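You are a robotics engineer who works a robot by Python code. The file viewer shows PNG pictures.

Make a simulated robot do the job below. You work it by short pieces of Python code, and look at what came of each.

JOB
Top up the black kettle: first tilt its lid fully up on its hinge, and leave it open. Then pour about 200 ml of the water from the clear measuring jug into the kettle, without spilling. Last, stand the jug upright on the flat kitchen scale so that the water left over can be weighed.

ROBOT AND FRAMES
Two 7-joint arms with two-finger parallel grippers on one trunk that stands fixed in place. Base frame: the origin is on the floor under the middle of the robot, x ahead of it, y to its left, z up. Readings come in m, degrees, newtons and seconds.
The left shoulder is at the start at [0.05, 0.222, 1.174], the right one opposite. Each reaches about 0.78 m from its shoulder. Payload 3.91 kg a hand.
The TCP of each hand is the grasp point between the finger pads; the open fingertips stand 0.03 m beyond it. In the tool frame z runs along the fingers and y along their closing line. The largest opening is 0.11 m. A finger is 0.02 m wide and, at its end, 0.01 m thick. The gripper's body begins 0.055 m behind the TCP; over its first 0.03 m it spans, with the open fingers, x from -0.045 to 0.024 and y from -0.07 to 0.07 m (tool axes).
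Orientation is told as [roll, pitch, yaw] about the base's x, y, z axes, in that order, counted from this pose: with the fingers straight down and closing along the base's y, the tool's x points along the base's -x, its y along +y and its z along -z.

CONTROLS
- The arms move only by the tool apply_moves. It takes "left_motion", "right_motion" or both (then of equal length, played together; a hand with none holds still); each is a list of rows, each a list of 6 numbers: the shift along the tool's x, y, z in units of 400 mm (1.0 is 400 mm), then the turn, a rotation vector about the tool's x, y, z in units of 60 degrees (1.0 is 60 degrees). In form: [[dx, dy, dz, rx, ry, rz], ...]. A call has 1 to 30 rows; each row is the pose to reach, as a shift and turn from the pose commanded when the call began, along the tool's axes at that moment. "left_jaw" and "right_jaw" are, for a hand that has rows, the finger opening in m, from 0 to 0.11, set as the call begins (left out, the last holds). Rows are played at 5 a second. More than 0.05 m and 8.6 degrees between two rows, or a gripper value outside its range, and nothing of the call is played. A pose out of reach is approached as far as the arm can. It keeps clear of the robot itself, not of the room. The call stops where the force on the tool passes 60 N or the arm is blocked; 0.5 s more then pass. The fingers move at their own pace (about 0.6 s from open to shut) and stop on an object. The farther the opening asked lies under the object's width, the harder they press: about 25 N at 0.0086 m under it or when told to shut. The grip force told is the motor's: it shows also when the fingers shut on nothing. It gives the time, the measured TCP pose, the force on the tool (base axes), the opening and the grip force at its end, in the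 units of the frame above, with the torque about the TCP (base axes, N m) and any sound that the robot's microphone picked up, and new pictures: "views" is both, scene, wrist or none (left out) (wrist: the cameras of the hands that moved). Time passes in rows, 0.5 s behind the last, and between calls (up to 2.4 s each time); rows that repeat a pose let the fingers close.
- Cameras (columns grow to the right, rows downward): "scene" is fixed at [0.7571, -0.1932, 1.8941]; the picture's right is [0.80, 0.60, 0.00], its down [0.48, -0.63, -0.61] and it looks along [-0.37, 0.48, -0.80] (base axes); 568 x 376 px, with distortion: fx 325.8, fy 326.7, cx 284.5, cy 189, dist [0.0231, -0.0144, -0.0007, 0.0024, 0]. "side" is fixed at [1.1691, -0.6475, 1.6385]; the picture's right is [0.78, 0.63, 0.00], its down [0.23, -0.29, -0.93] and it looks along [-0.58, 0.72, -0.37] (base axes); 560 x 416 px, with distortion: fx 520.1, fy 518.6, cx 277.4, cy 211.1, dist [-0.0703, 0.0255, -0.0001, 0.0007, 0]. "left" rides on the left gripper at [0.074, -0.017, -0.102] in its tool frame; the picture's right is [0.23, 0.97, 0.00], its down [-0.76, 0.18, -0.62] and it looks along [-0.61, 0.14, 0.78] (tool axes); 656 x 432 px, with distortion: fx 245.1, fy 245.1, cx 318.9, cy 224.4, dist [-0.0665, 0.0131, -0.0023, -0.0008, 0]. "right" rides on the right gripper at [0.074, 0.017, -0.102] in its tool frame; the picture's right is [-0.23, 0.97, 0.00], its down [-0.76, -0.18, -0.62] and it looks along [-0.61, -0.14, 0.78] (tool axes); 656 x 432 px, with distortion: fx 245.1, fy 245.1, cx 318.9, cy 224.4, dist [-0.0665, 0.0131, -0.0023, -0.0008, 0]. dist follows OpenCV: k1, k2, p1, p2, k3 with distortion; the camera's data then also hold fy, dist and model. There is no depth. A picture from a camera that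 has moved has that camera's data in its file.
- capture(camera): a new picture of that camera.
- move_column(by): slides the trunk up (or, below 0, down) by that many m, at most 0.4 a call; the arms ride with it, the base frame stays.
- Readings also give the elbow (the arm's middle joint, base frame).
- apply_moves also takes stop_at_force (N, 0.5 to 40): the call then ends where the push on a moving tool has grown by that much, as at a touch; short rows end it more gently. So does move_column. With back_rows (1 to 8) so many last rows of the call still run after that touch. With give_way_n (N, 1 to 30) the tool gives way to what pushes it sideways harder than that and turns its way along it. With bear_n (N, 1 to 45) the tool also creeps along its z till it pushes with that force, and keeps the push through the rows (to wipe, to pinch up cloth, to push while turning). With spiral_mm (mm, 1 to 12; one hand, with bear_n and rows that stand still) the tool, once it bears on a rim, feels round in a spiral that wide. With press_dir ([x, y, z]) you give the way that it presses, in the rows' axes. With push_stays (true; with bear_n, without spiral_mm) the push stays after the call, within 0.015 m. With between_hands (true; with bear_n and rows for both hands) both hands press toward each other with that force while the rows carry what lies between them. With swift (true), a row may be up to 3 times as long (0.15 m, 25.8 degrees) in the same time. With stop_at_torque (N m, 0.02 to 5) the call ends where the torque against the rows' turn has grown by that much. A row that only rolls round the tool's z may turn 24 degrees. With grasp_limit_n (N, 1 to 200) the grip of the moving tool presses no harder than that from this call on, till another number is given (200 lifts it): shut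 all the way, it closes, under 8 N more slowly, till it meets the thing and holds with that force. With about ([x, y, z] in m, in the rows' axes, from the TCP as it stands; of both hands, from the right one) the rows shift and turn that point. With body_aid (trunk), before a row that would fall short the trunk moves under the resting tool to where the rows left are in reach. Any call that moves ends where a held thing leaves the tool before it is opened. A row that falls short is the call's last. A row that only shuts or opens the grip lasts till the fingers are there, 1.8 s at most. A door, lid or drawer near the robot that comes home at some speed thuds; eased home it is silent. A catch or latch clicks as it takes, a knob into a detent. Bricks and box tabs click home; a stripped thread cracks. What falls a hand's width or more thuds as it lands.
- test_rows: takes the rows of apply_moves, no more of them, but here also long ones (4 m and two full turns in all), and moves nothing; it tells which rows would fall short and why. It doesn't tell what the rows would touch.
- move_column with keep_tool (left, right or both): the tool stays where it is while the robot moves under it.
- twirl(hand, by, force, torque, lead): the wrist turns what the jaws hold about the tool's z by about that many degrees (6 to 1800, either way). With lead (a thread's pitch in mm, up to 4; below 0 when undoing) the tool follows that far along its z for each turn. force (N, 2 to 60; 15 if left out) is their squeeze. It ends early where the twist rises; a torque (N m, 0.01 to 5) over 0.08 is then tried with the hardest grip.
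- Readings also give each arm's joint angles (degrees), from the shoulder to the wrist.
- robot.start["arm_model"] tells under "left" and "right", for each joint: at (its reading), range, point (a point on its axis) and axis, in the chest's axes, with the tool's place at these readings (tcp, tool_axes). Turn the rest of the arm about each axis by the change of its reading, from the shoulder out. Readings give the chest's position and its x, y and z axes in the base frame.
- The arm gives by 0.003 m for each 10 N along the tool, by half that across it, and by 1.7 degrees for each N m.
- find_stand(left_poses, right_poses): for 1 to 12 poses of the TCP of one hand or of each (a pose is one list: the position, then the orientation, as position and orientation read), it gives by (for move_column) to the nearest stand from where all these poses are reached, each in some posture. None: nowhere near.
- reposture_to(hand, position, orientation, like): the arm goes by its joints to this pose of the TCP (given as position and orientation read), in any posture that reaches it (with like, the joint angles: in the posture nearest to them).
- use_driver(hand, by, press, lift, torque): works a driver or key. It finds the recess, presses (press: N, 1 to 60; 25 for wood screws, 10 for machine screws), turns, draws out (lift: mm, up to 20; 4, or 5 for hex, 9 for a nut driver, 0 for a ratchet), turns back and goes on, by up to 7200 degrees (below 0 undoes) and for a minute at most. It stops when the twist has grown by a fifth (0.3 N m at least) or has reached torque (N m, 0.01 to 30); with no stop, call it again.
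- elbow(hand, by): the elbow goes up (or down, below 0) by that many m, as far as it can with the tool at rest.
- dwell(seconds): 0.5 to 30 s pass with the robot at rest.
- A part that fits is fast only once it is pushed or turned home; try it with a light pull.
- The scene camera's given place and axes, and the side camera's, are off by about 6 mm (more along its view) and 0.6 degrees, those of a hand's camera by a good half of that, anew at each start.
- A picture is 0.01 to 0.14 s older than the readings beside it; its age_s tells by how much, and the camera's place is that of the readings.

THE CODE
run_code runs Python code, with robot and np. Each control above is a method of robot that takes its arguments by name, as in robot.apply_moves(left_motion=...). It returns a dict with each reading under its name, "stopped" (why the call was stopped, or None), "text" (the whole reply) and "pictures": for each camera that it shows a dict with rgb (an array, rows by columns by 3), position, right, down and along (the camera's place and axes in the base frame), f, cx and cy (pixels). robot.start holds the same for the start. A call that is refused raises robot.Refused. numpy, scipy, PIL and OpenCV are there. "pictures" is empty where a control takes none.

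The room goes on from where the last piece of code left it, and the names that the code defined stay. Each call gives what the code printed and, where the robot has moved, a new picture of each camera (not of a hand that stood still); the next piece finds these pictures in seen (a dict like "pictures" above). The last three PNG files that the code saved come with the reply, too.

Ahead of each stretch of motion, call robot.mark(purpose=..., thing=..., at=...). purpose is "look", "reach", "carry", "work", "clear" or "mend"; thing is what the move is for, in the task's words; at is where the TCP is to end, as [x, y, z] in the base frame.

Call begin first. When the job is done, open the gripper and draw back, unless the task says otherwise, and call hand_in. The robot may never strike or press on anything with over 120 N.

Request:
begin()

```text
The code runs in /workdir/runs/start0.
time: 0.0
left_position: [0.2114, 0.2691, 1.3309]
left_orientation: [-0.1, 0.0, -0.1]
left_ft_force: [-0.9, -0.1, 0.3]
left_wrist_torque: [0.03, 0.0, 0.01]
left_opening: 0.1101
left_finger_force: 0.0
left_joint angles: [13.4, 132.6, 38.8, 105.8, -27.2, 115.2, -137.7]
left_elbow: [0.0155, 0.436, 1.3833]
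right_position: [0.3402, 0.0204, 1.3307]
right_orientation: [0.0, 0.0, -0.1]
right_ft_force: [0.5, 0.3, 0.7]
right_wrist_torque: [0.01, 0.03, -0.01]
right_opening: 0.1099
right_finger_force: 0.1
right_joint angles: [134.9, 3.6, -81.5, 65.7, -50.0, 115.2, -105.1]
right_elbow: [0.2588, -0.2206, 1.3856]
trunk travel left (down, up): [-0.416, 0.067]
chest position: [-0.0004, 0.0007, 1.1741]
chest axes: [[1.0, 0.0, 0.0], [0.0, 1.0, 0.0], [0.0, 0.0, 1.0]]
at 0 s; pictures: scene, right, left, side
```

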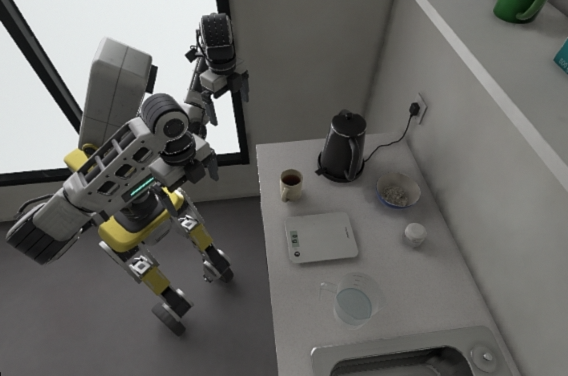

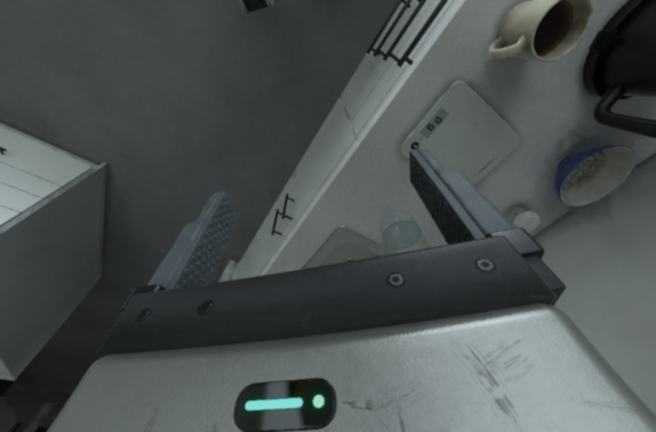

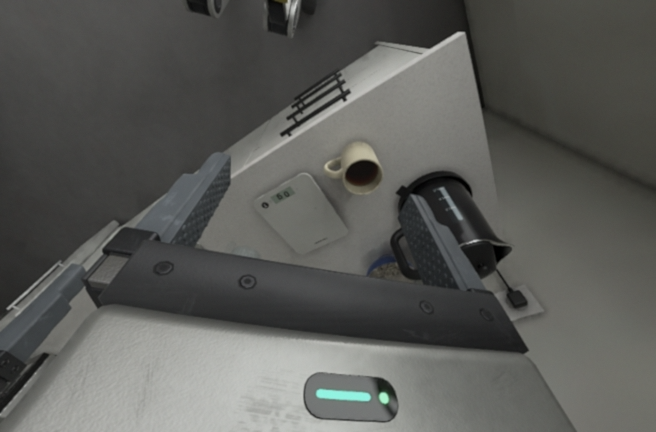

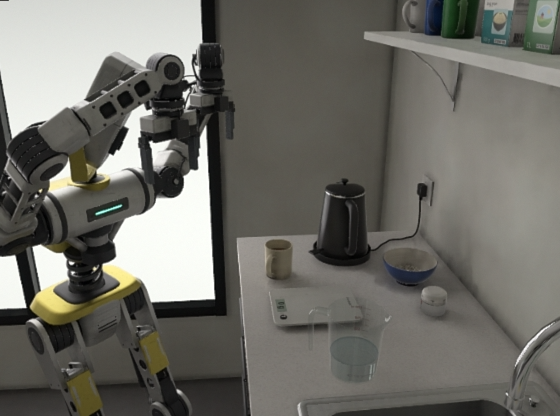

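```python
from PIL import Image
import cv2, json
S=robot.start
print(S.keys())
print(json.dumps(S['arm_model'],default=lambda o:np.array(o).tolist()))
P=S['pictures']
for k,p in P.items(): print(k,{a:b for a,b in p.items() if a!='rgb'})
def crop(p,box,s,name,gain=1.0,gamma=1.0):
    a=p['rgb'] if isinstance(p,dict) else p
    x0,y0,x1,y1=box
    c=a[y0:y1,x0:x1].astype(float)
    c=np.clip(255*(c*gain/255)**gamma,0,255).astype(np.uint8)
    c=cv2.resize(c,None,fx=s,fy=s,interpolation=cv2.INTER_CUBIC)
    st=10 if s>=5 else 20 if s>=3 else 50
    for x in range((x0//st+1)*st,x1,st):
        X=int((x-x0+.5)*s); cv2.line(c,(X,0),(X,8),(255,255,0),1); cv2.putText(c,str(x),(X-12,20),0,0.35,(255,255,0),1)
    for y in range((y0//st+1)*st,y1,st):
        Y=int((y-y0+.5)*s); cv2.line(c,(0,Y),(8,Y),(255,255,0),1); cv2.putText(c,str(y),(10,Y+4),0,0.35,(255,255,0),1)
    Image.fromarray(c).save(name)
crop(P['scene'],(260,95,440,245),6,'a.png',1.3,.7)
crop(P['side'],(250,165,460,320),5,'b.png',1.3,.7)
crop(P['side'],(285,280,415,400),8,'c.png',1.3,1)
```

```text
dict_keys(['stopped', 'text', 'time', 'left_position', 'left_orientation', 'left_ft_force', 'left_wrist_torque', 'left_opening', 'left_finger_force', 'left_joint angles', 'left_elbow', 'right_position', 'right_orientation', 'right_ft_force', 'right_wrist_torque', 'right_opening', 'right_finger_force', 'right_joint angles', 'right_elbow', 'trunk travel left (down, up)', 'chest position', 'chest axes', 'pictures', 'arm_model'])
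{"left": {"at": [13.36, 132.6, 38.77, 105.82, -27.22, 115.16, -137.73], "range": [[-66.0, 170.0], [-23.0, 147.0], [-147.0, 147.0], [2.0, 144.0], [-164.0, 164.0], [-115.0, 115.0], [-172.0, 172.0]], "point": [[0.05, 0.1578, 0.0], [0.05, 0.2222, 0.0], [0.036, 0.288, 0.0588], [0.0165, 0.4328, 0.2086], [0.0788, 0.3886, 0.2639], [0.21, 0.2694, 0.3472], [0.21, 0.2694, 0.2922]], "axis": [[0.0, -1.0, 0.0], [0.9729, 0.0, 0.2311], [0.1564, -0.7361, -0.6586], [0.7419, 0.5277, -0.4136], [-0.6699, 0.6085, -0.4253], [0.6722, 0.7403, 0.0004], [-0.0004, -0.0002, 1.0]], "slides": [false, false, false, false, false, false, false], "tcp": [0.21, 0.2695, 0.1572], "tool_axes": [[-1.0, -0.0006, -0.0004], [-0.0006, 1.0, 0.0002], [0.0004, 0.0002, -1.0]]}, "right": {"at": [134.92, 3.64, -81.48, 65.68, -50.04, 115.16, -105.13], "range": [[-66.0, 170.0], [-23.0, 147.0], [-147.0, 147.0], [2.0, 144.0], [-164.0, 164.0], [-115.0, 115.0], [-172.0, 172.0]], "point": [[0.05, -0.1578, 0.0], [0.05, -0.2222, 0.0], [0.1131, -0.2279, 0.0629], [0.2591, -0.2214, 0.2127], [0.2943, -0.1502, 0.2636], [0.3406, 0.0208, 0.347], [0.3405, 0.0209, 0.292]], "axis": [[0.0, -1.0, 0.0], [0.7061, 0.0, -0.7081], [0.7067, -0.0635, 0.7046], [-0.7049, -0.1478, 0.6937], [0.2363, 0.8732, 0.4262], [-0.9653, 0.261, 0.0005], [-0.0002, 0.0012, -1.0]], "slides": [false, false, false, false, false, false, false], "tcp": [0.3405, 0.021, 0.157], "tool_axes": [[-1.0, 0.0, 0.0002], [0.0, 1.0, 0.0012], [-0.0002, 0.0012, -1.0]]}}
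scene {'position': array([ 0.7571, -0.1932,  1.8941]), 'right': array([0.7964, 0.6047, 0.    ]), 'down': array([ 0.481 , -0.6335, -0.606 ]), 'along': array([-0.3665,  0.4826, -0.7955]), 'f': 325.8, 'cx': 284.5, 'cy': 189.0, 'fy': 326.7, 'dist': array([ 0.0231, -0.0144, -0.0007,  0.0024,  0.    ]), 'model': 'radial', 'age_s': 0.037}
right {'position': array([0.2667, 0.0378, 1.434 ]), 'right': array([0.2265, 0.9741, 0.0023]), 'down': array([ 0.7612, -0.1784,  0.6235]), 'along': array([ 0.6077, -0.1394, -0.7818]), 'f': 245.1, 'cx': 318.9, 'cy': 224.4, 'fy': 245.1, 'dist': array([-0.0665,  0.0131, -0.0023, -0.0008,  0.    ]), 'model': 'radial', 'age_s': 0.052}
left {'position': array([0.1367, 0.2528, 1.4327]), 'right': array([-2.290e-01,  9.734e-01,  3.000e-04]), 'down': array([0.7609, 0.1788, 0.6237]), 'along': array([ 0.6071,  0.143 , -0.7816]), 'f': 245.1, 'cx': 318.9, 'cy': 224.4, 'fy': 245.1, 'dist': array([-0.0665,  0.0131, -0.0023, -0.0008,  0.    ]), 'model': 'radial', 'age_s': 0.037}
side {'position': array([ 1.1691, -0.6475,  1.6385]), 'right': array([0.7777, 0.6287, 0.    ]), 'down': array([ 0.2336, -0.289 , -0.9284]), 'along': array([-0.5837,  0.722 , -0.3716]), 'f': 520.1, 'cx': 277.4, 'cy': 211.1, 'fy': 518.6, 'dist': array([-0.0703,  0.0255, -0.0001,  0.0007,  0.    ]), 'model': 'radial', 'age_s': 0.041}
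at 0 s; pictures: a.png, b.png, c.png
```

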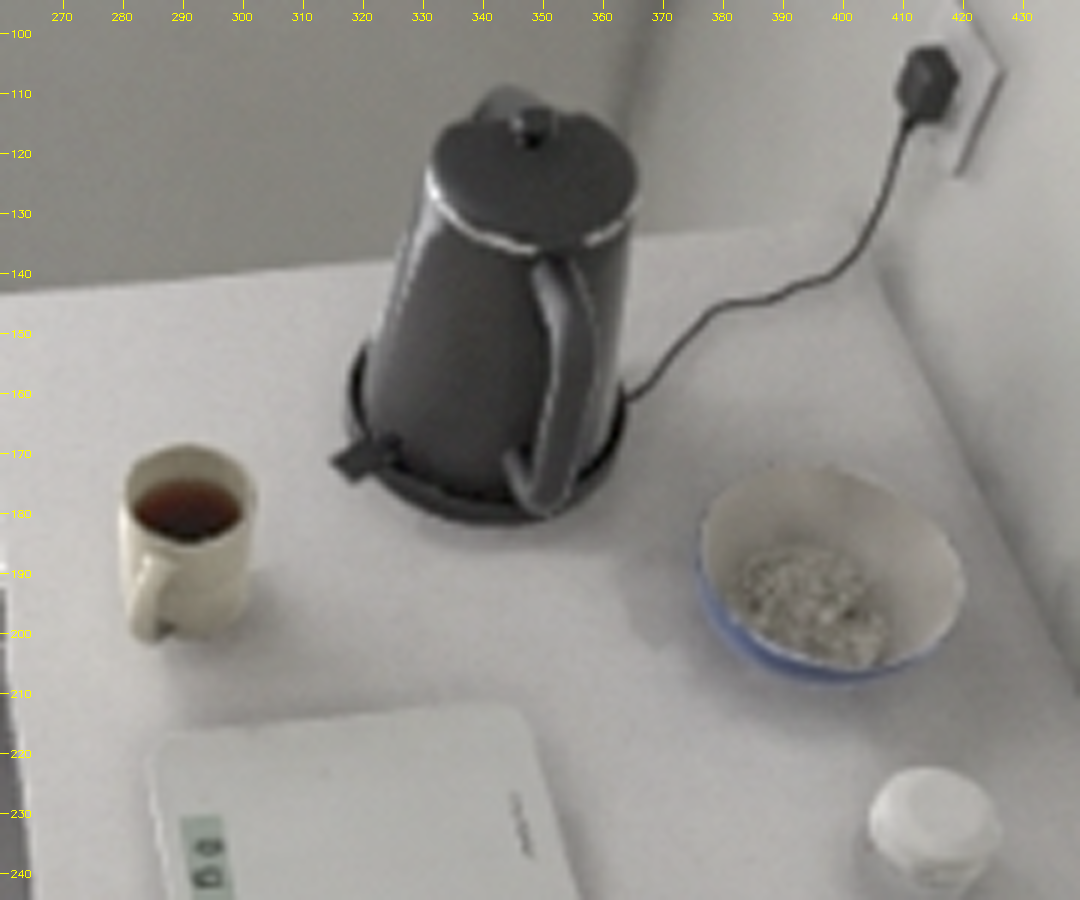

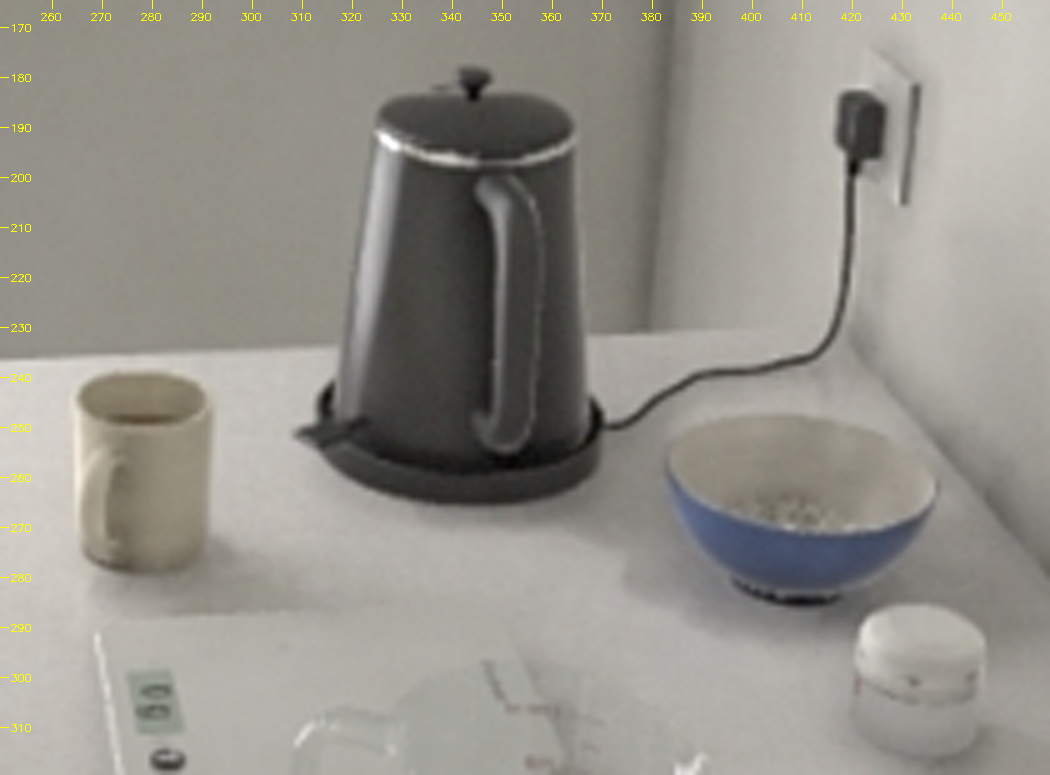

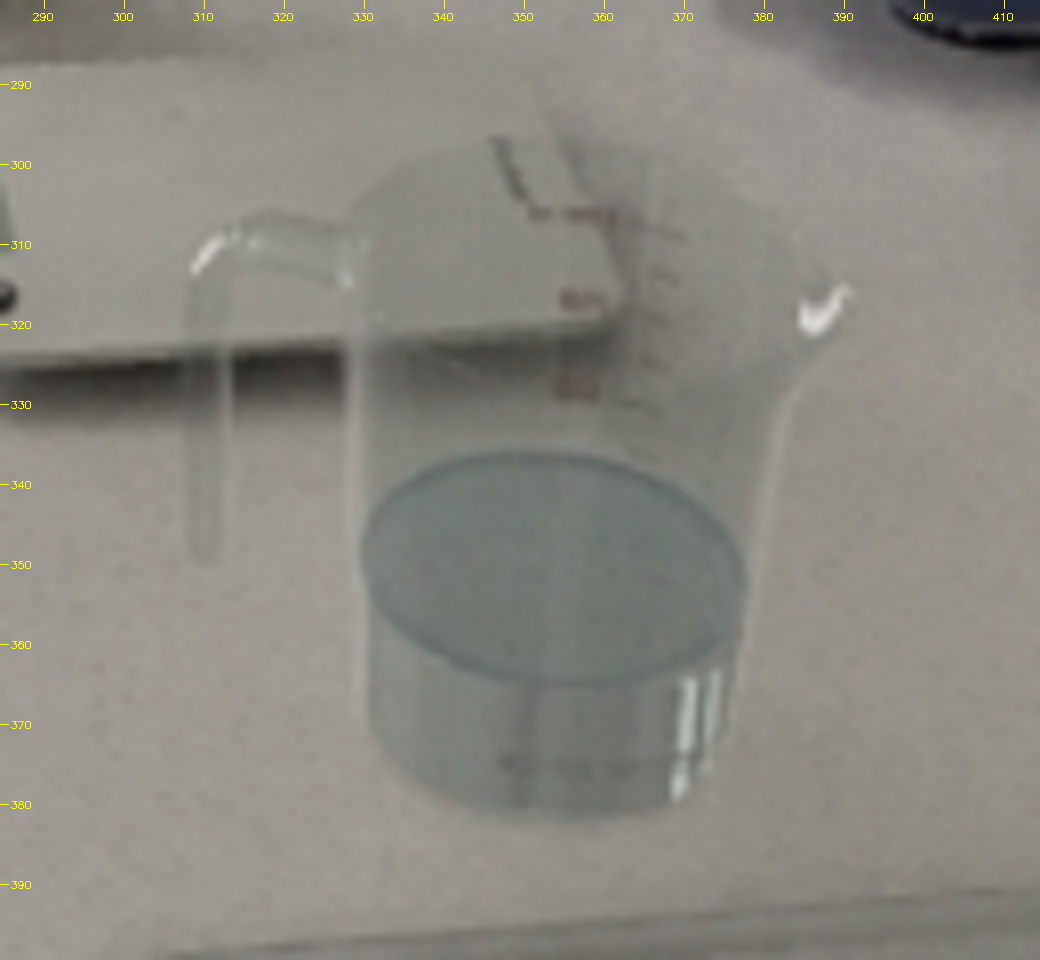

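```python
def avg(cam,n=8):
    acc=None
    for i in range(n):
        p=robot.capture(camera=cam)['pictures'][cam]
        acc=p['rgb'].astype(float) if acc is None else acc+p['rgb']
    p=dict(p); p['rgb']=acc/n
    return p
A={c:avg(c,8) for c in ['scene','side','left','right']}
def K(p): return np.array([[p['f'],0,p['cx']],[0,p['fy'],p['cy']],[0,0,1]])
def Rc(p): return np.array([p['right'],p['down'],p['along']])
def ray(p,uv):
    n=cv2.undistortPointsIter(np.array([[uv]],float),K(p),np.array(p['dist']),None,None,(3,100,1e-9))[0,0]
    d=Rc(p).T@np.array([n[0],n[1],1]); return np.array(p['position']),d/np.linalg.norm(d)
def proj(p,X):
    X=np.atleast_2d(X).astype(float); Y=(X-p['position'])@Rc(p).T
    return cv2.projectPoints(Y,np.zeros(3),np.zeros(3),K(p),np.array(p['dist']))[0][:,0]
def tri(*obs):
    M=np.zeros((3,3));b=np.zeros(3)
    for p,uv in obs:
        o,d=ray(p,uv);Q=np.eye(3)-np.outer(d,d);M+=Q;b+=Q@o
    X=np.linalg.solve(M,b)
    return X.round(4),[ (proj(p,X)[0]-uv).round(1) for p,uv in obs]
def onz(p,uv,z):
    o,d=ray(p,uv);return (o+d*(z-o[2])/d[2]).round(4)
crop(A['left'],(380,155,540,315),6,'a.png',1.5,.6)
crop(A['right'],(476,0,656,160),6,'b.png',1.5,.6)
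crop(A['scene'],(305,255,400,340),10,'c.png',1.6,1.5)
```

```text
at 0 s; pictures: a.png, b.png, c.png
```

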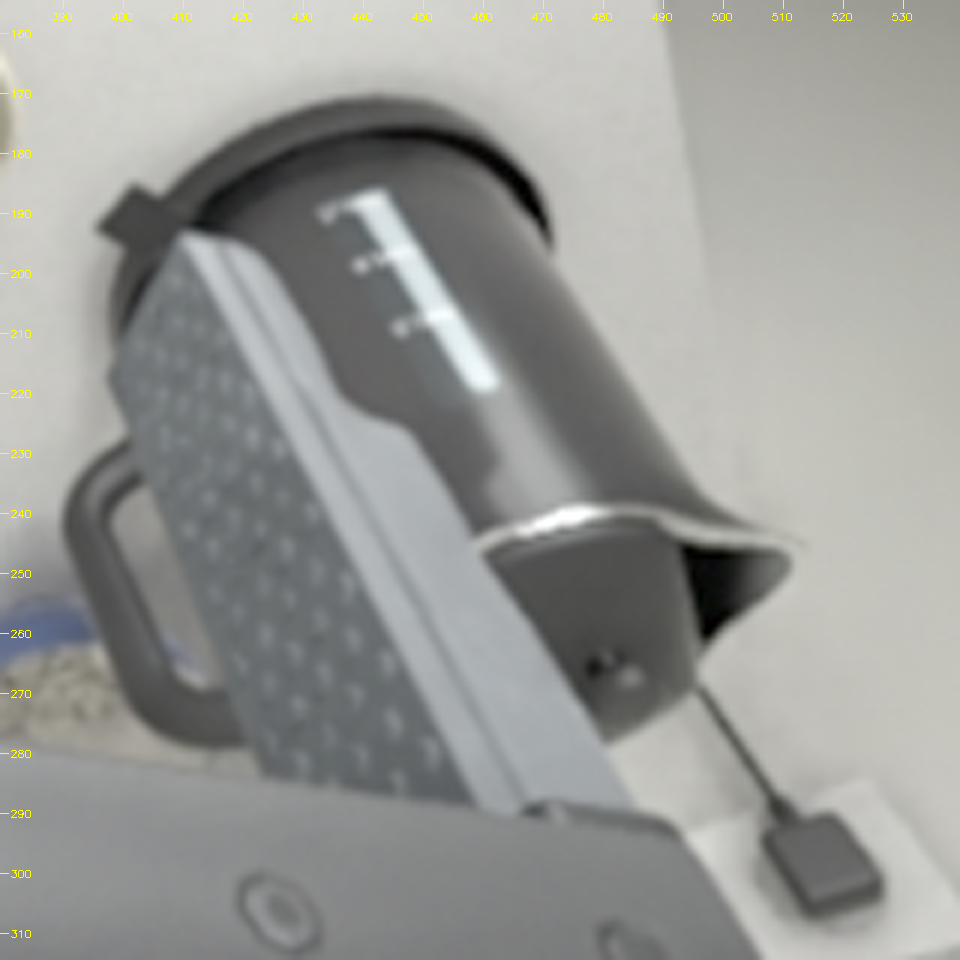

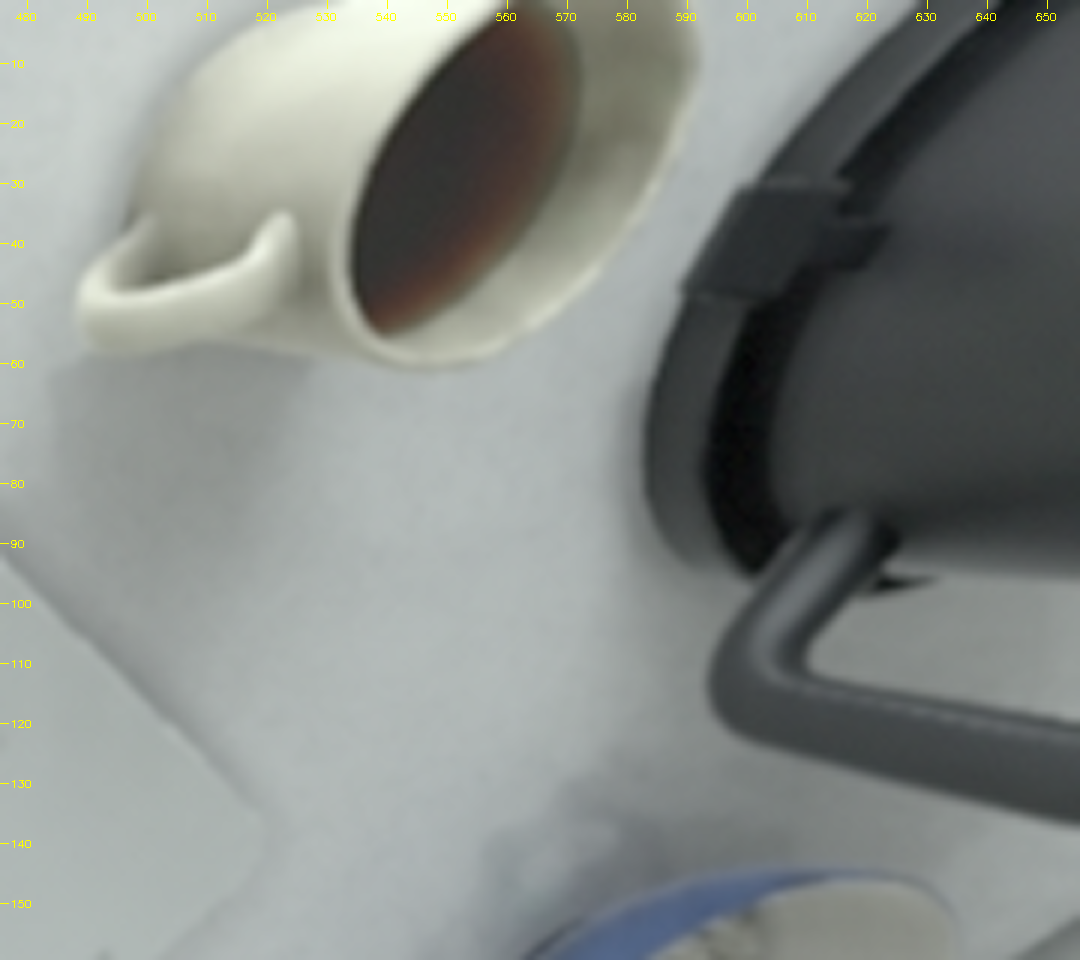

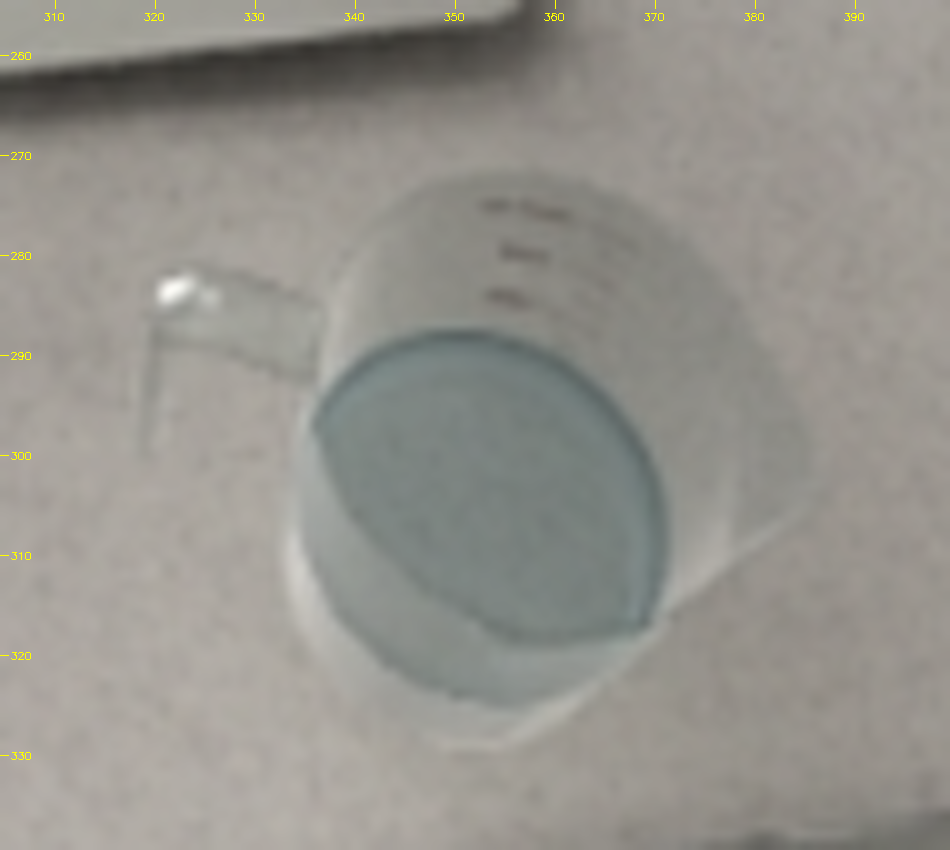

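```python
sc,sd,lf,rt=A['scene'],A['side'],A['left'],A['right']
print('knob',tri((sc,(348.3,114)),(sd,(344.5,179.3)),(lf,(483.5,267.5))))
print('counter corner',tri((sc,(256.5,144.5)),(sd,(237,238)),(lf,(463,32))))
print('switch',tri((sc,(318.5,171.5)),(sd,(312.5,251)),(lf,(402,191.5)),(rt,(602,39))))
print('scale button',tri((sc,(297,253.5)),(sd,(283,316.5)),(lf,(264.5,205)),(rt,(415,146))))
print('plug',tri((sc,(414.5,108)),(sd,(421.5,189)),(lf,(516.5,298))))
print('spout kettle',tri((sc,(343,108.5)),(sd,(338,182)),(lf,(513,247))))
print('jug water centre',tri((sc,(353,306)),(sd,(353.7,350.5))))
print('jug spout',tri((sc,(386,303)),(sd,(390.5,317))))
print('jug handle top',tri((sc,(324,284.5)),(sd,(315,308.5))))
print('jug handle bottom',tri((sc,(319,299)),(sd,(310,349))))
crop(sc,(320,100,380,150),16,'a.png',2.5,.7)
crop(sd,(315,168,375,218),16,'b.png',2.5,.7)
crop(rt,(350,180,450,270),10,'c.png',1.6,1.3)
```

```text
knob (array([0.3947, 0.6351, 1.1477]), [array([-2.1,  3.2]), array([ 0.9, -0. ]), array([5.8, 3.9])])
counter corner (array([0.07  , 0.5032, 0.9108]), [array([-2. ,  2.6]), array([ 1.2, -1.2]), array([4.5, 1.2])])
switch (array([0.3728, 0.5097, 0.9494]), [array([-2.5,  2.2]), array([ 1.1, -0.2]), array([ 2.1, -0.2]), array([4.1, 2. ])])
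scale button (array([0.5009, 0.2012, 0.9279]), [array([-1.8,  1.5]), array([0.1, 0.1]), array([0.6, 0.5]), array([2.6, 0.4])])
plug (array([0.5398, 0.89  , 1.0807]), [array([-3.4,  2.6]), array([ 2.5, -0.4]), array([3.4, 2.6])])
spout kettle (array([0.35  , 0.6786, 1.1225]), [array([-2.4,  2.8]), array([ 2.2, -1.3]), array([3.8, 1.3])])
jug water centre (array([0.7285, 0.1586, 0.9592]), [array([-1.1,  0.1]), array([ 1.4, -0.3])])
jug spout (array([0.7942, 0.1782, 1.0598]), [array([-1. ,  0.1]), array([ 1.1, -0.3])])
jug handle top (array([0.6425, 0.131 , 1.0425]), [array([-0.4,  0. ]), array([ 0.4, -0.1])])
jug handle bottom (array([0.6401, 0.123 , 0.9423]), [array([-0.8,  0.1]), array([ 1. , -0.1])])
at 0 s; pictures: a.png, b.png, c.png
```

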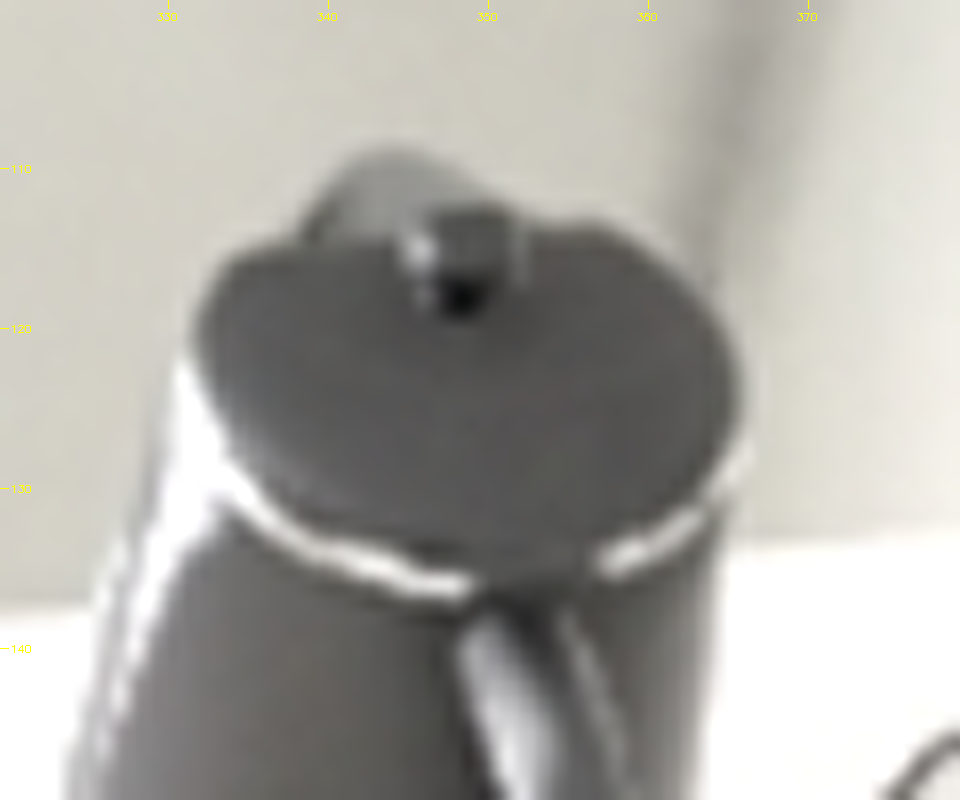

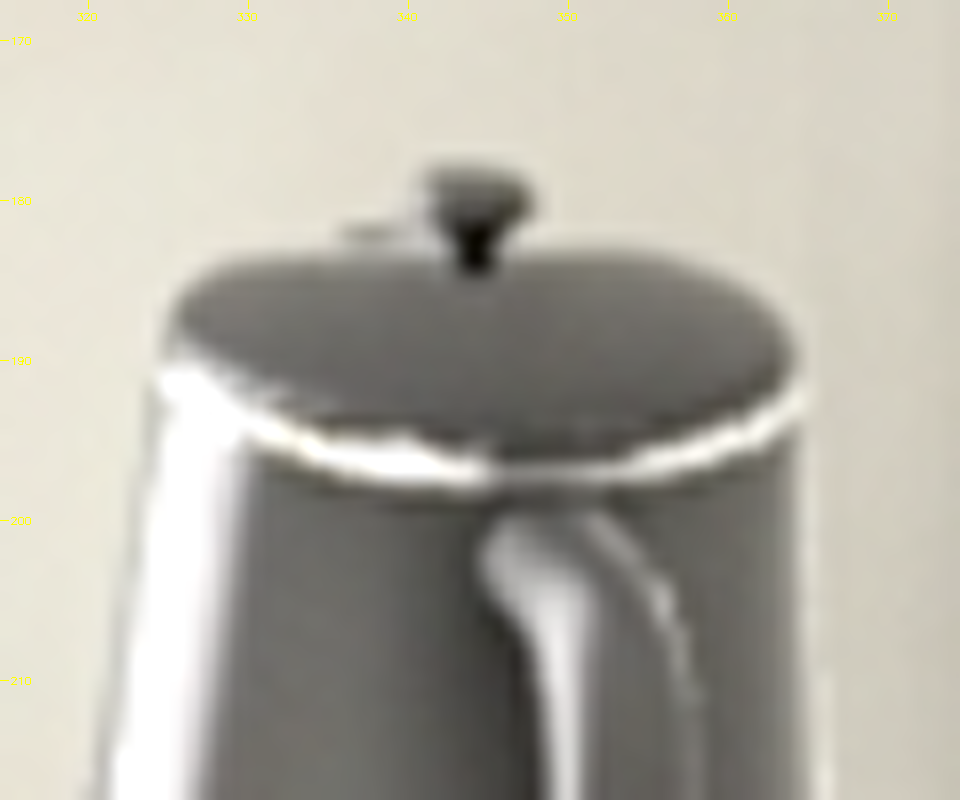

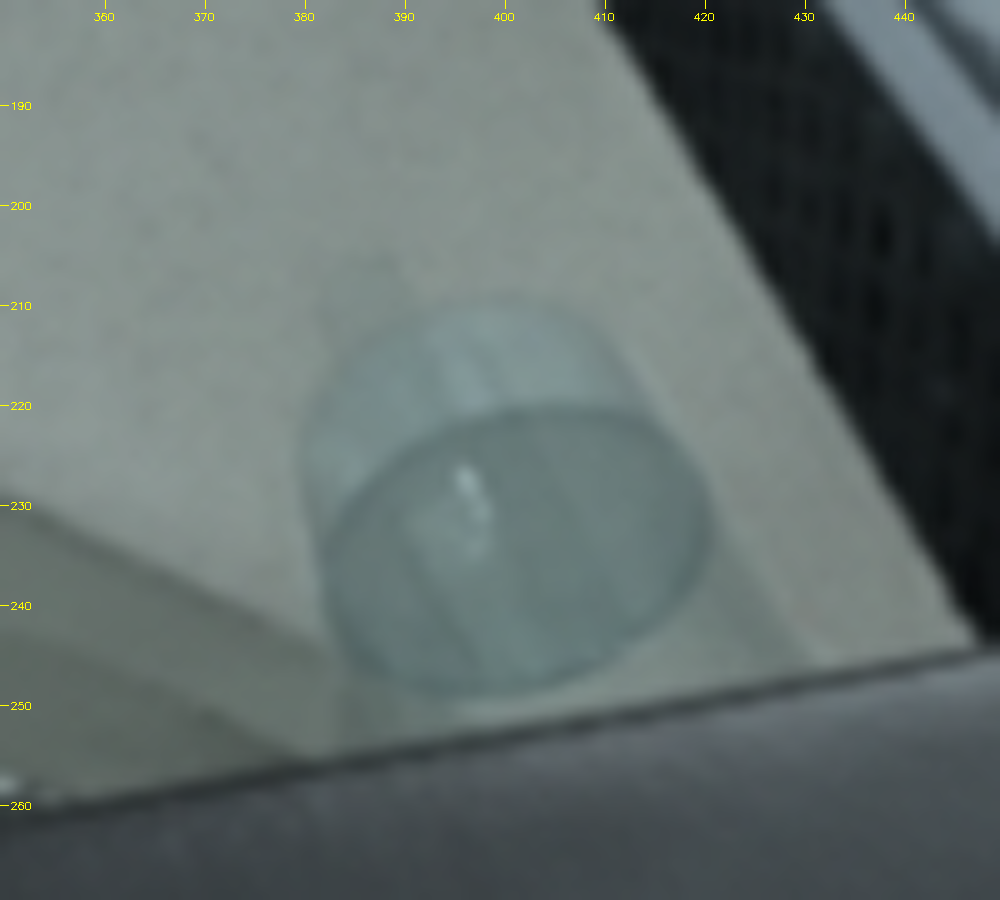

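```python
crop(lf,(230,120,410,290),6,'a.png',1.3,1)
crop(rt,(390,60,570,240),6,'b.png',1.4,1)
crop(sc,(270,160,440,280),6,'c.png',1.4,1)
```

```text
at 0 s; pictures: a.png, b.png, c.png
```

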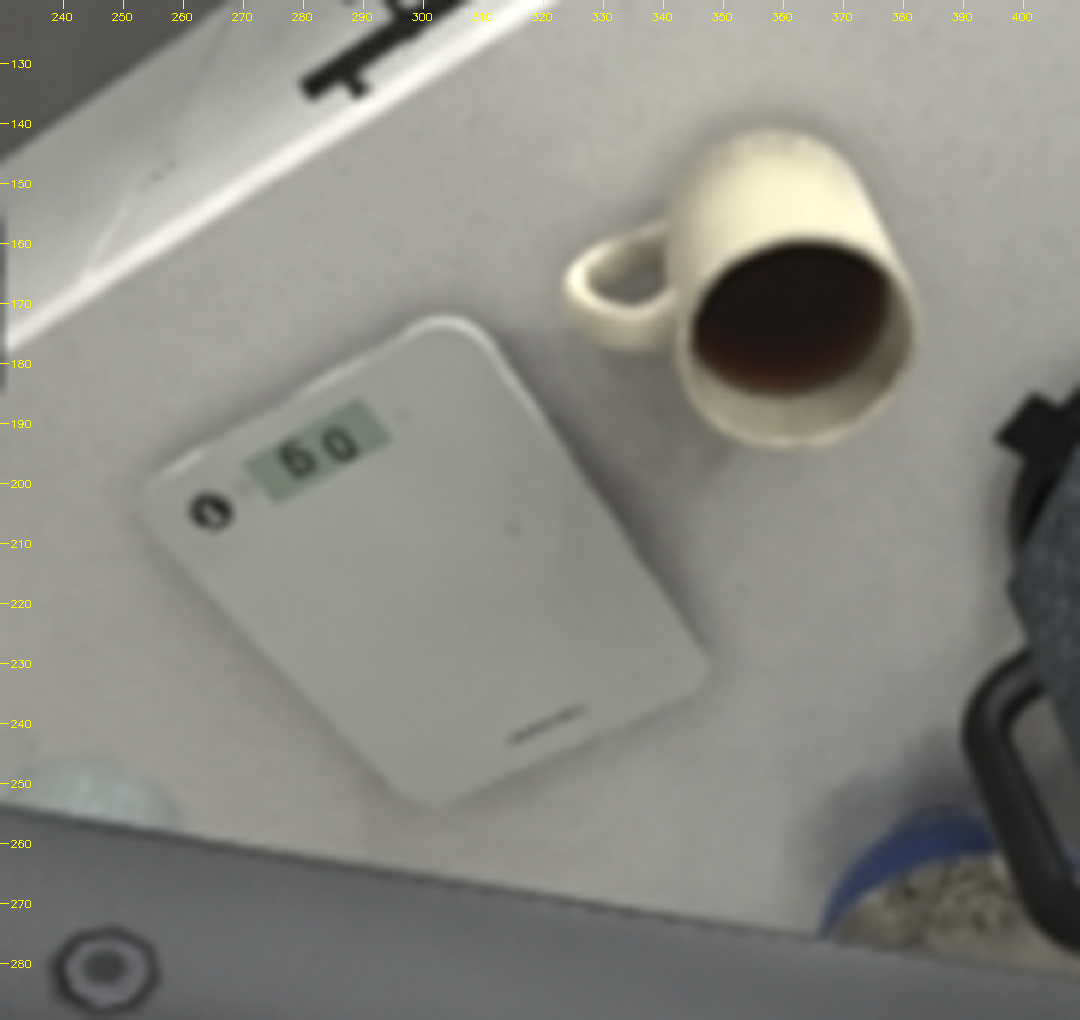

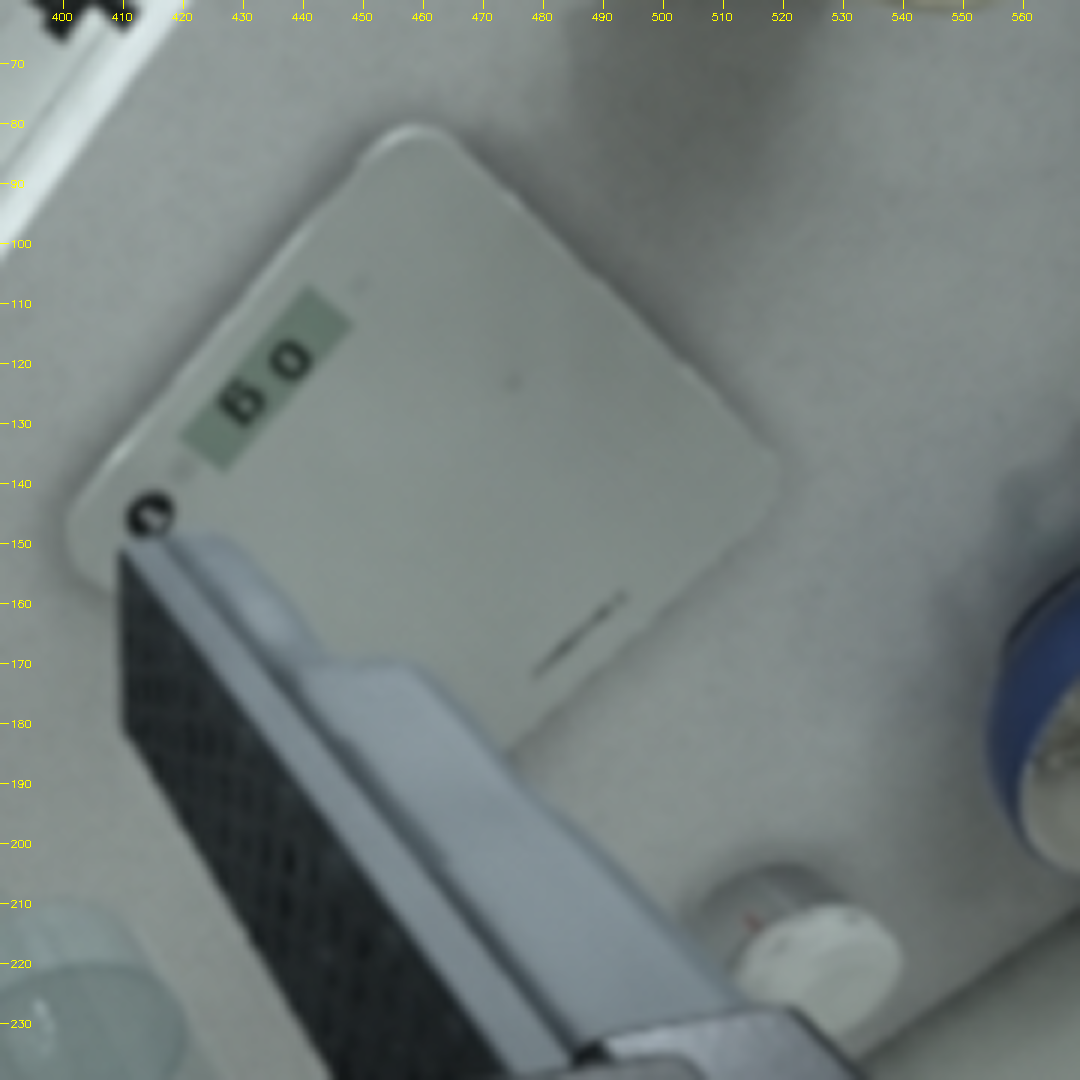

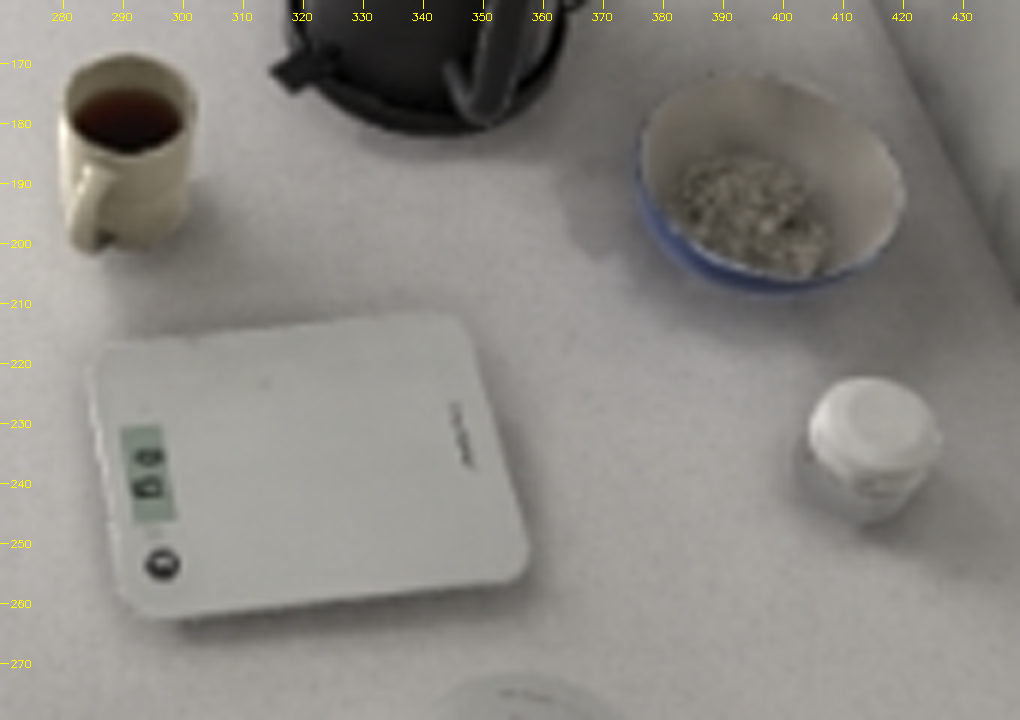

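```python
from scipy.spatial.transform import Rotation as Rot
R0=np.diag([-1.,1,-1])
def o2R(o): return Rot.from_euler('xyz',o,degrees=True).as_matrix()@R0
def R2o(R): return Rot.from_matrix(R@R0.T).as_euler('xyz',degrees=True)
def overlay(p,box,s,name,pts=(),lines=(),gain=1.3,gamma=.8):
    crop(p,box,s,name,gain,gamma)
    c=np.array(Image.open(name))
    f=lambda X:((proj(p,X)-box[:2]+.5)*s)
    for X in pts:
        u=f(X)[0];cv2.circle(c,(int(u[0]),int(u[1])),3,(255,0,0),-1)
    for L in lines:
        u=f(L);cv2.polylines(c,[np.clip(u,-1e4,1e4).astype(np.int32)],False,(255,0,0),1,cv2.LINE_AA)
    Image.fromarray(c).save(name)
tips=[]
for h in ['left','right']:
    R=o2R(S[h+'_orientation']);t=np.array(S[h+'_position'])
    for sg in(-1,1): tips.append(t+R@[0,sg*.059,.03])
overlay(sc,(150,50,270,210),6,'d.png',tips)
overlay(sd,(120,80,250,200),8,'e.png',tips)
crop(sd,(255,225,460,340),5,'f.png',1.4,1)
print(proj(sc,tips),proj(sd,tips))
```

```text
[[212.73615965 129.13137418]
 [242.40627334 106.39459659]
 [173.3600263  217.52579417]
 [212.55785206 183.12657998]] [[195.57236056 148.33280781]
 [228.30352833 139.51060875]
 [148.2022231  183.53917043]
 [191.6207984  170.01802373]]
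at 0 s; pictures: d.png, e.png, f.png
```

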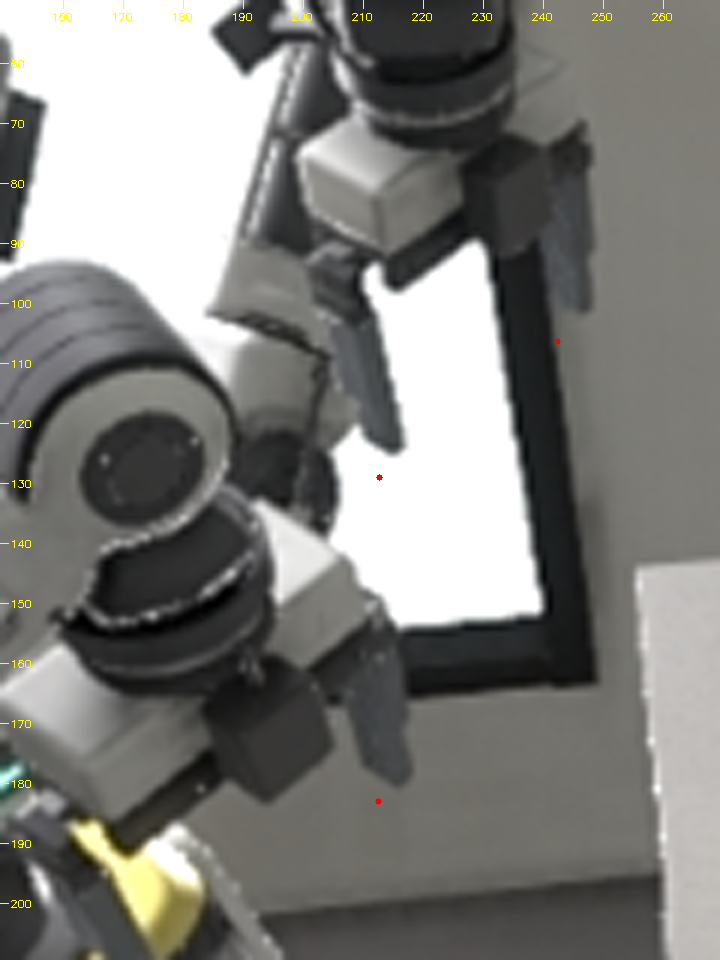

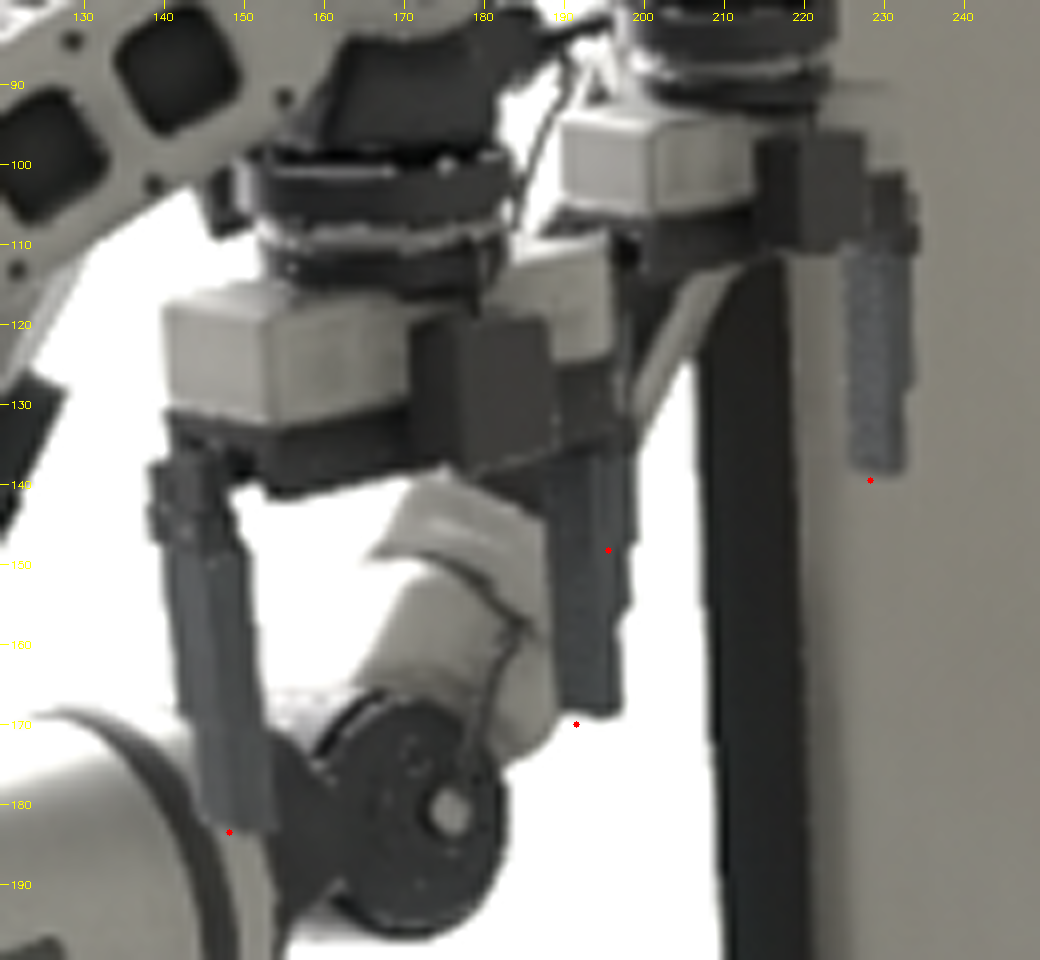

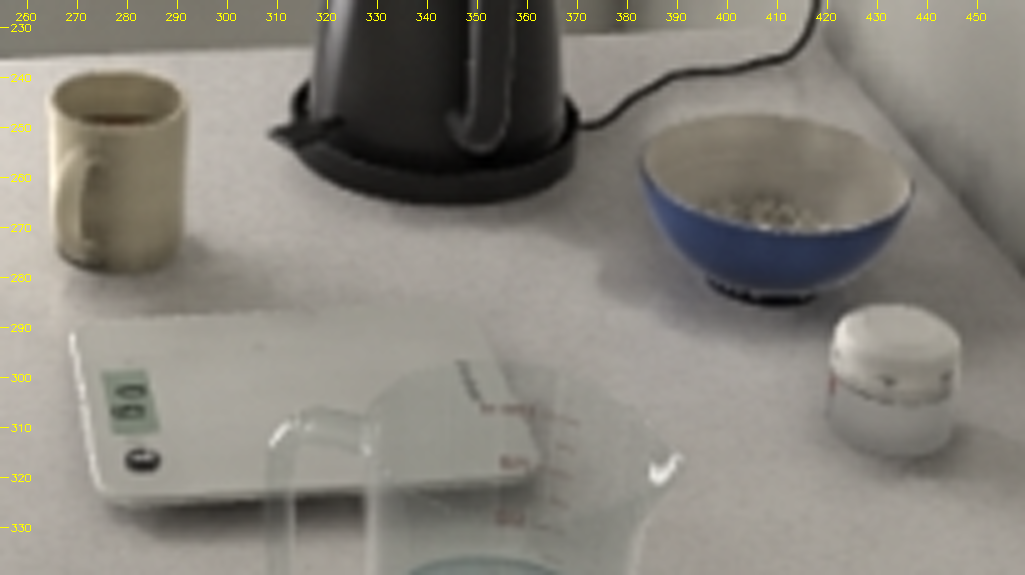

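```python
from scipy.optimize import least_squares
for c in A: A[c]['name']=c
CAL={c:np.zeros(6) for c in A}
def cor(p,x=None):
    x=CAL[p['name']] if x is None else x
    R=Rc(p);U,_,Vt=np.linalg.svd(R);R=U@Vt
    q=dict(p);R2=Rot.from_rotvec(x[:3]).as_matrix()@R
    q['right'],q['down'],q['along']=R2;q['position']=np.array(p['position'])+R.T@x[3:];return q
sc,sd,lf,rt=A['scene'],A['side'],A['left'],A['right']
OBS={
'knob':[(sc,(348.5,114.6)),(sd,(344.3,179.3)),(lf,(483.5,267.3))],
'corner':[(sc,(255.6,144.0)),(sd,(236.5,237.5)),(lf,(464,32))],
'button':[(sc,(296.5,253.5)),(sd,(283.1,316.5)),(lf,(264.6,204.7)),(rt,(414.5,145.3))],
'zero':[(sc,(294.2,235.6)),(sd,(280.7,302.7)),(lf,(286.4,193.8)),(rt,(437.9,119.6))],
'spot':[(sc,(313.6,223.4)),(sd,(306.4,293.8)),(lf,(315,207.8)),(rt,(475,123.2))],
'logo':[(sc,(346.5,232)),(sd,(348.7,301.2)),(lf,(320.6,240.3)),(rt,(486.3,165))],
'plug':[(sc,(414.3,108.3)),(sd,(421.5,189.3)),(lf,(516.3,298.3))],
'sw1':[(sc,(314.5,171.3)),(sd,(308,251.3)),(lf,(402,184.8)),(rt,(599.5,29.5))],
'sw2':[(sc,(318.7,175.1)),(lf,(395.3,192.5)),(rt,(589,48.5))],
'water':[(sc,(353.2,306)),(sd,(353.7,350.5)),(rt,(401.3,234.5))],
'jar':[(sc,(415.3,230)),(sd,(434,291.5)),(rt,(527,222))],
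}
FIX=[(sc,tips[0],(214,123.8)),(sc,tips[1],(244.7,100.6)),(sc,tips[3],(214.3,178.7)),(sd,tips[1],(229.3,138.3)),(sd,tips[2],(149.5,182.8)),(sd,tips[3],(192.7,168.6))]
def BA(show=True):
    names=list(OBS);cams=list(CAL)
    X0=np.concatenate([np.concatenate([CAL[c] for c in cams])]+[tri(*[(cor(p),uv) for p,uv in OBS[n]])[0] for n in names])
    def res(x):
        C={c:x[6*i:6*i+6] for i,c in enumerate(cams)};r=[]
        for c in cams:
            s=1 if c in('scene','side') else .55
            r+=list(C[c][:3]/np.radians(.45*s))+list(C[c][3:]/(np.array([.005,.005,.008])*s))
        cache={}
        def g(p):
            if id(p) not in cache: cache[id(p)]=cor(p,C[p['name']])
            return cache[id(p)]
        for i,n in enumerate(names):
            for p,uv in OBS[n]: r+=list((proj(g(p),x[24+3*i:27+3*i])[0]-uv)/p.get('sig',.5))
        for p,X,uv in FIX: r+=list((proj(g(p),X)[0]-uv)/.8)
        return np.array(r)
    s=least_squares(res,X0,x_scale=.01)
    for i,c in enumerate(cams): CAL[c]=s.x[6*i:6*i+6]; print(c,np.degrees(CAL[c][:3]).round(2),CAL[c][3:].round(4))
    PT={n:s.x[24+3*i:27+3*i] for i,n in enumerate(names)}
    if show:
        for n in names: print(n,PT[n].round(4),[(proj(cor(p),PT[n])[0]-uv).round(1).tolist() for p,uv in OBS[n]])
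    return PT
PT=BA()
csc,csd,clf,crt=[cor(p) for p in(sc,sd,lf,rt)]
print('spout kettle',tri((csc,(343.5,108.5)),(csd,(338,182)),(clf,(513,247))))
print('jug spout',tri((csc,(386,303)),(csd,(390.5,317))))
print('jug handle top',tri((csc,(324,284.5)),(csd,(315,308.5)),(crt,(394,232))))
print('jug handle bottom',tri((csc,(319,299)),(csd,(310,349)),(crt,(385,206))))
```

```text
scene [0.51 0.39 0.41] [-0.0008  0.0023  0.0142]
side [ 0.11 -0.05 -0.07] [-0.0027  0.0011 -0.0031]
left [-0.14  0.08  0.14] [-0.0001  0.0009 -0.007 ]
right [ 0.17 -0.01 -0.18] [ 0.0001  0.0007 -0.0012]
knob [0.3924 0.6291 1.1421] [[-0.1, 0.2], [-0.4, 0.7], [0.3, 0.5]]
corner [0.0636 0.4998 0.9027] [[-0.2, 0.1], [0.2, -0.0], [0.0, -0.0]]
button [0.5011 0.1967 0.9251] [[0.1, 0.1], [-0.3, 0.1], [0.0, 0.3], [0.1, -0.1]]
zero [0.4567 0.2447 0.9242] [[0.2, 0.0], [0.1, 0.0], [-0.3, -0.0], [0.1, -0.2]]
spot [0.4809 0.3225 0.9236] [[0.2, 0.1], [-0.0, -0.1], [-0.0, -0.1], [0.0, -0.0]]
logo [0.5864 0.3633 0.9226] [[0.3, 0.1], [0.0, -0.4], [0.2, -0.2], [-0.4, -0.0]]
plug [0.5359 0.8827 1.076 ] [[-0.2, -0.1], [0.4, -0.5], [-0.2, -0.3]]
sw1 [0.3582 0.5008 0.9422] [[-0.2, -0.3], [0.3, -0.1], [-0.0, -0.4], [0.0, 0.2]]
sw2 [0.3824 0.4949 0.9422] [[0.1, -0.0], [0.0, 0.2], [-0.1, -0.1]]
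water [0.7266 0.1544 0.9546] [[-0.3, -0.2], [0.3, 0.1], [-0.1, 0.1]]
jar [0.7619 0.485  0.9572] [[0.1, -0.0], [-0.3, 0.4], [0.3, 0.3]]
spout kettle (array([0.3477, 0.6738, 1.1175]), [array([-0.4, -0. ]), array([ 1. , -0.9]), array([-1.3, -1.5])])
jug spout (array([0.7916, 0.1745, 1.055 ]), [array([ 0.4, -0. ]), array([-0.4,  0.1])])
jug handle top (array([0.6404, 0.1237, 1.0374]), [array([-0.3,  0.3]), array([-1.6,  1.3]), array([2.2, 1.2])])
jug handle bottom (array([0.6382, 0.1196, 0.9367]), [array([ 0. , -0.8]), array([0.2, 0.4]), array([-0.6,  0.3])])
at 0 s; pictures: none, as the robot has not moved
```

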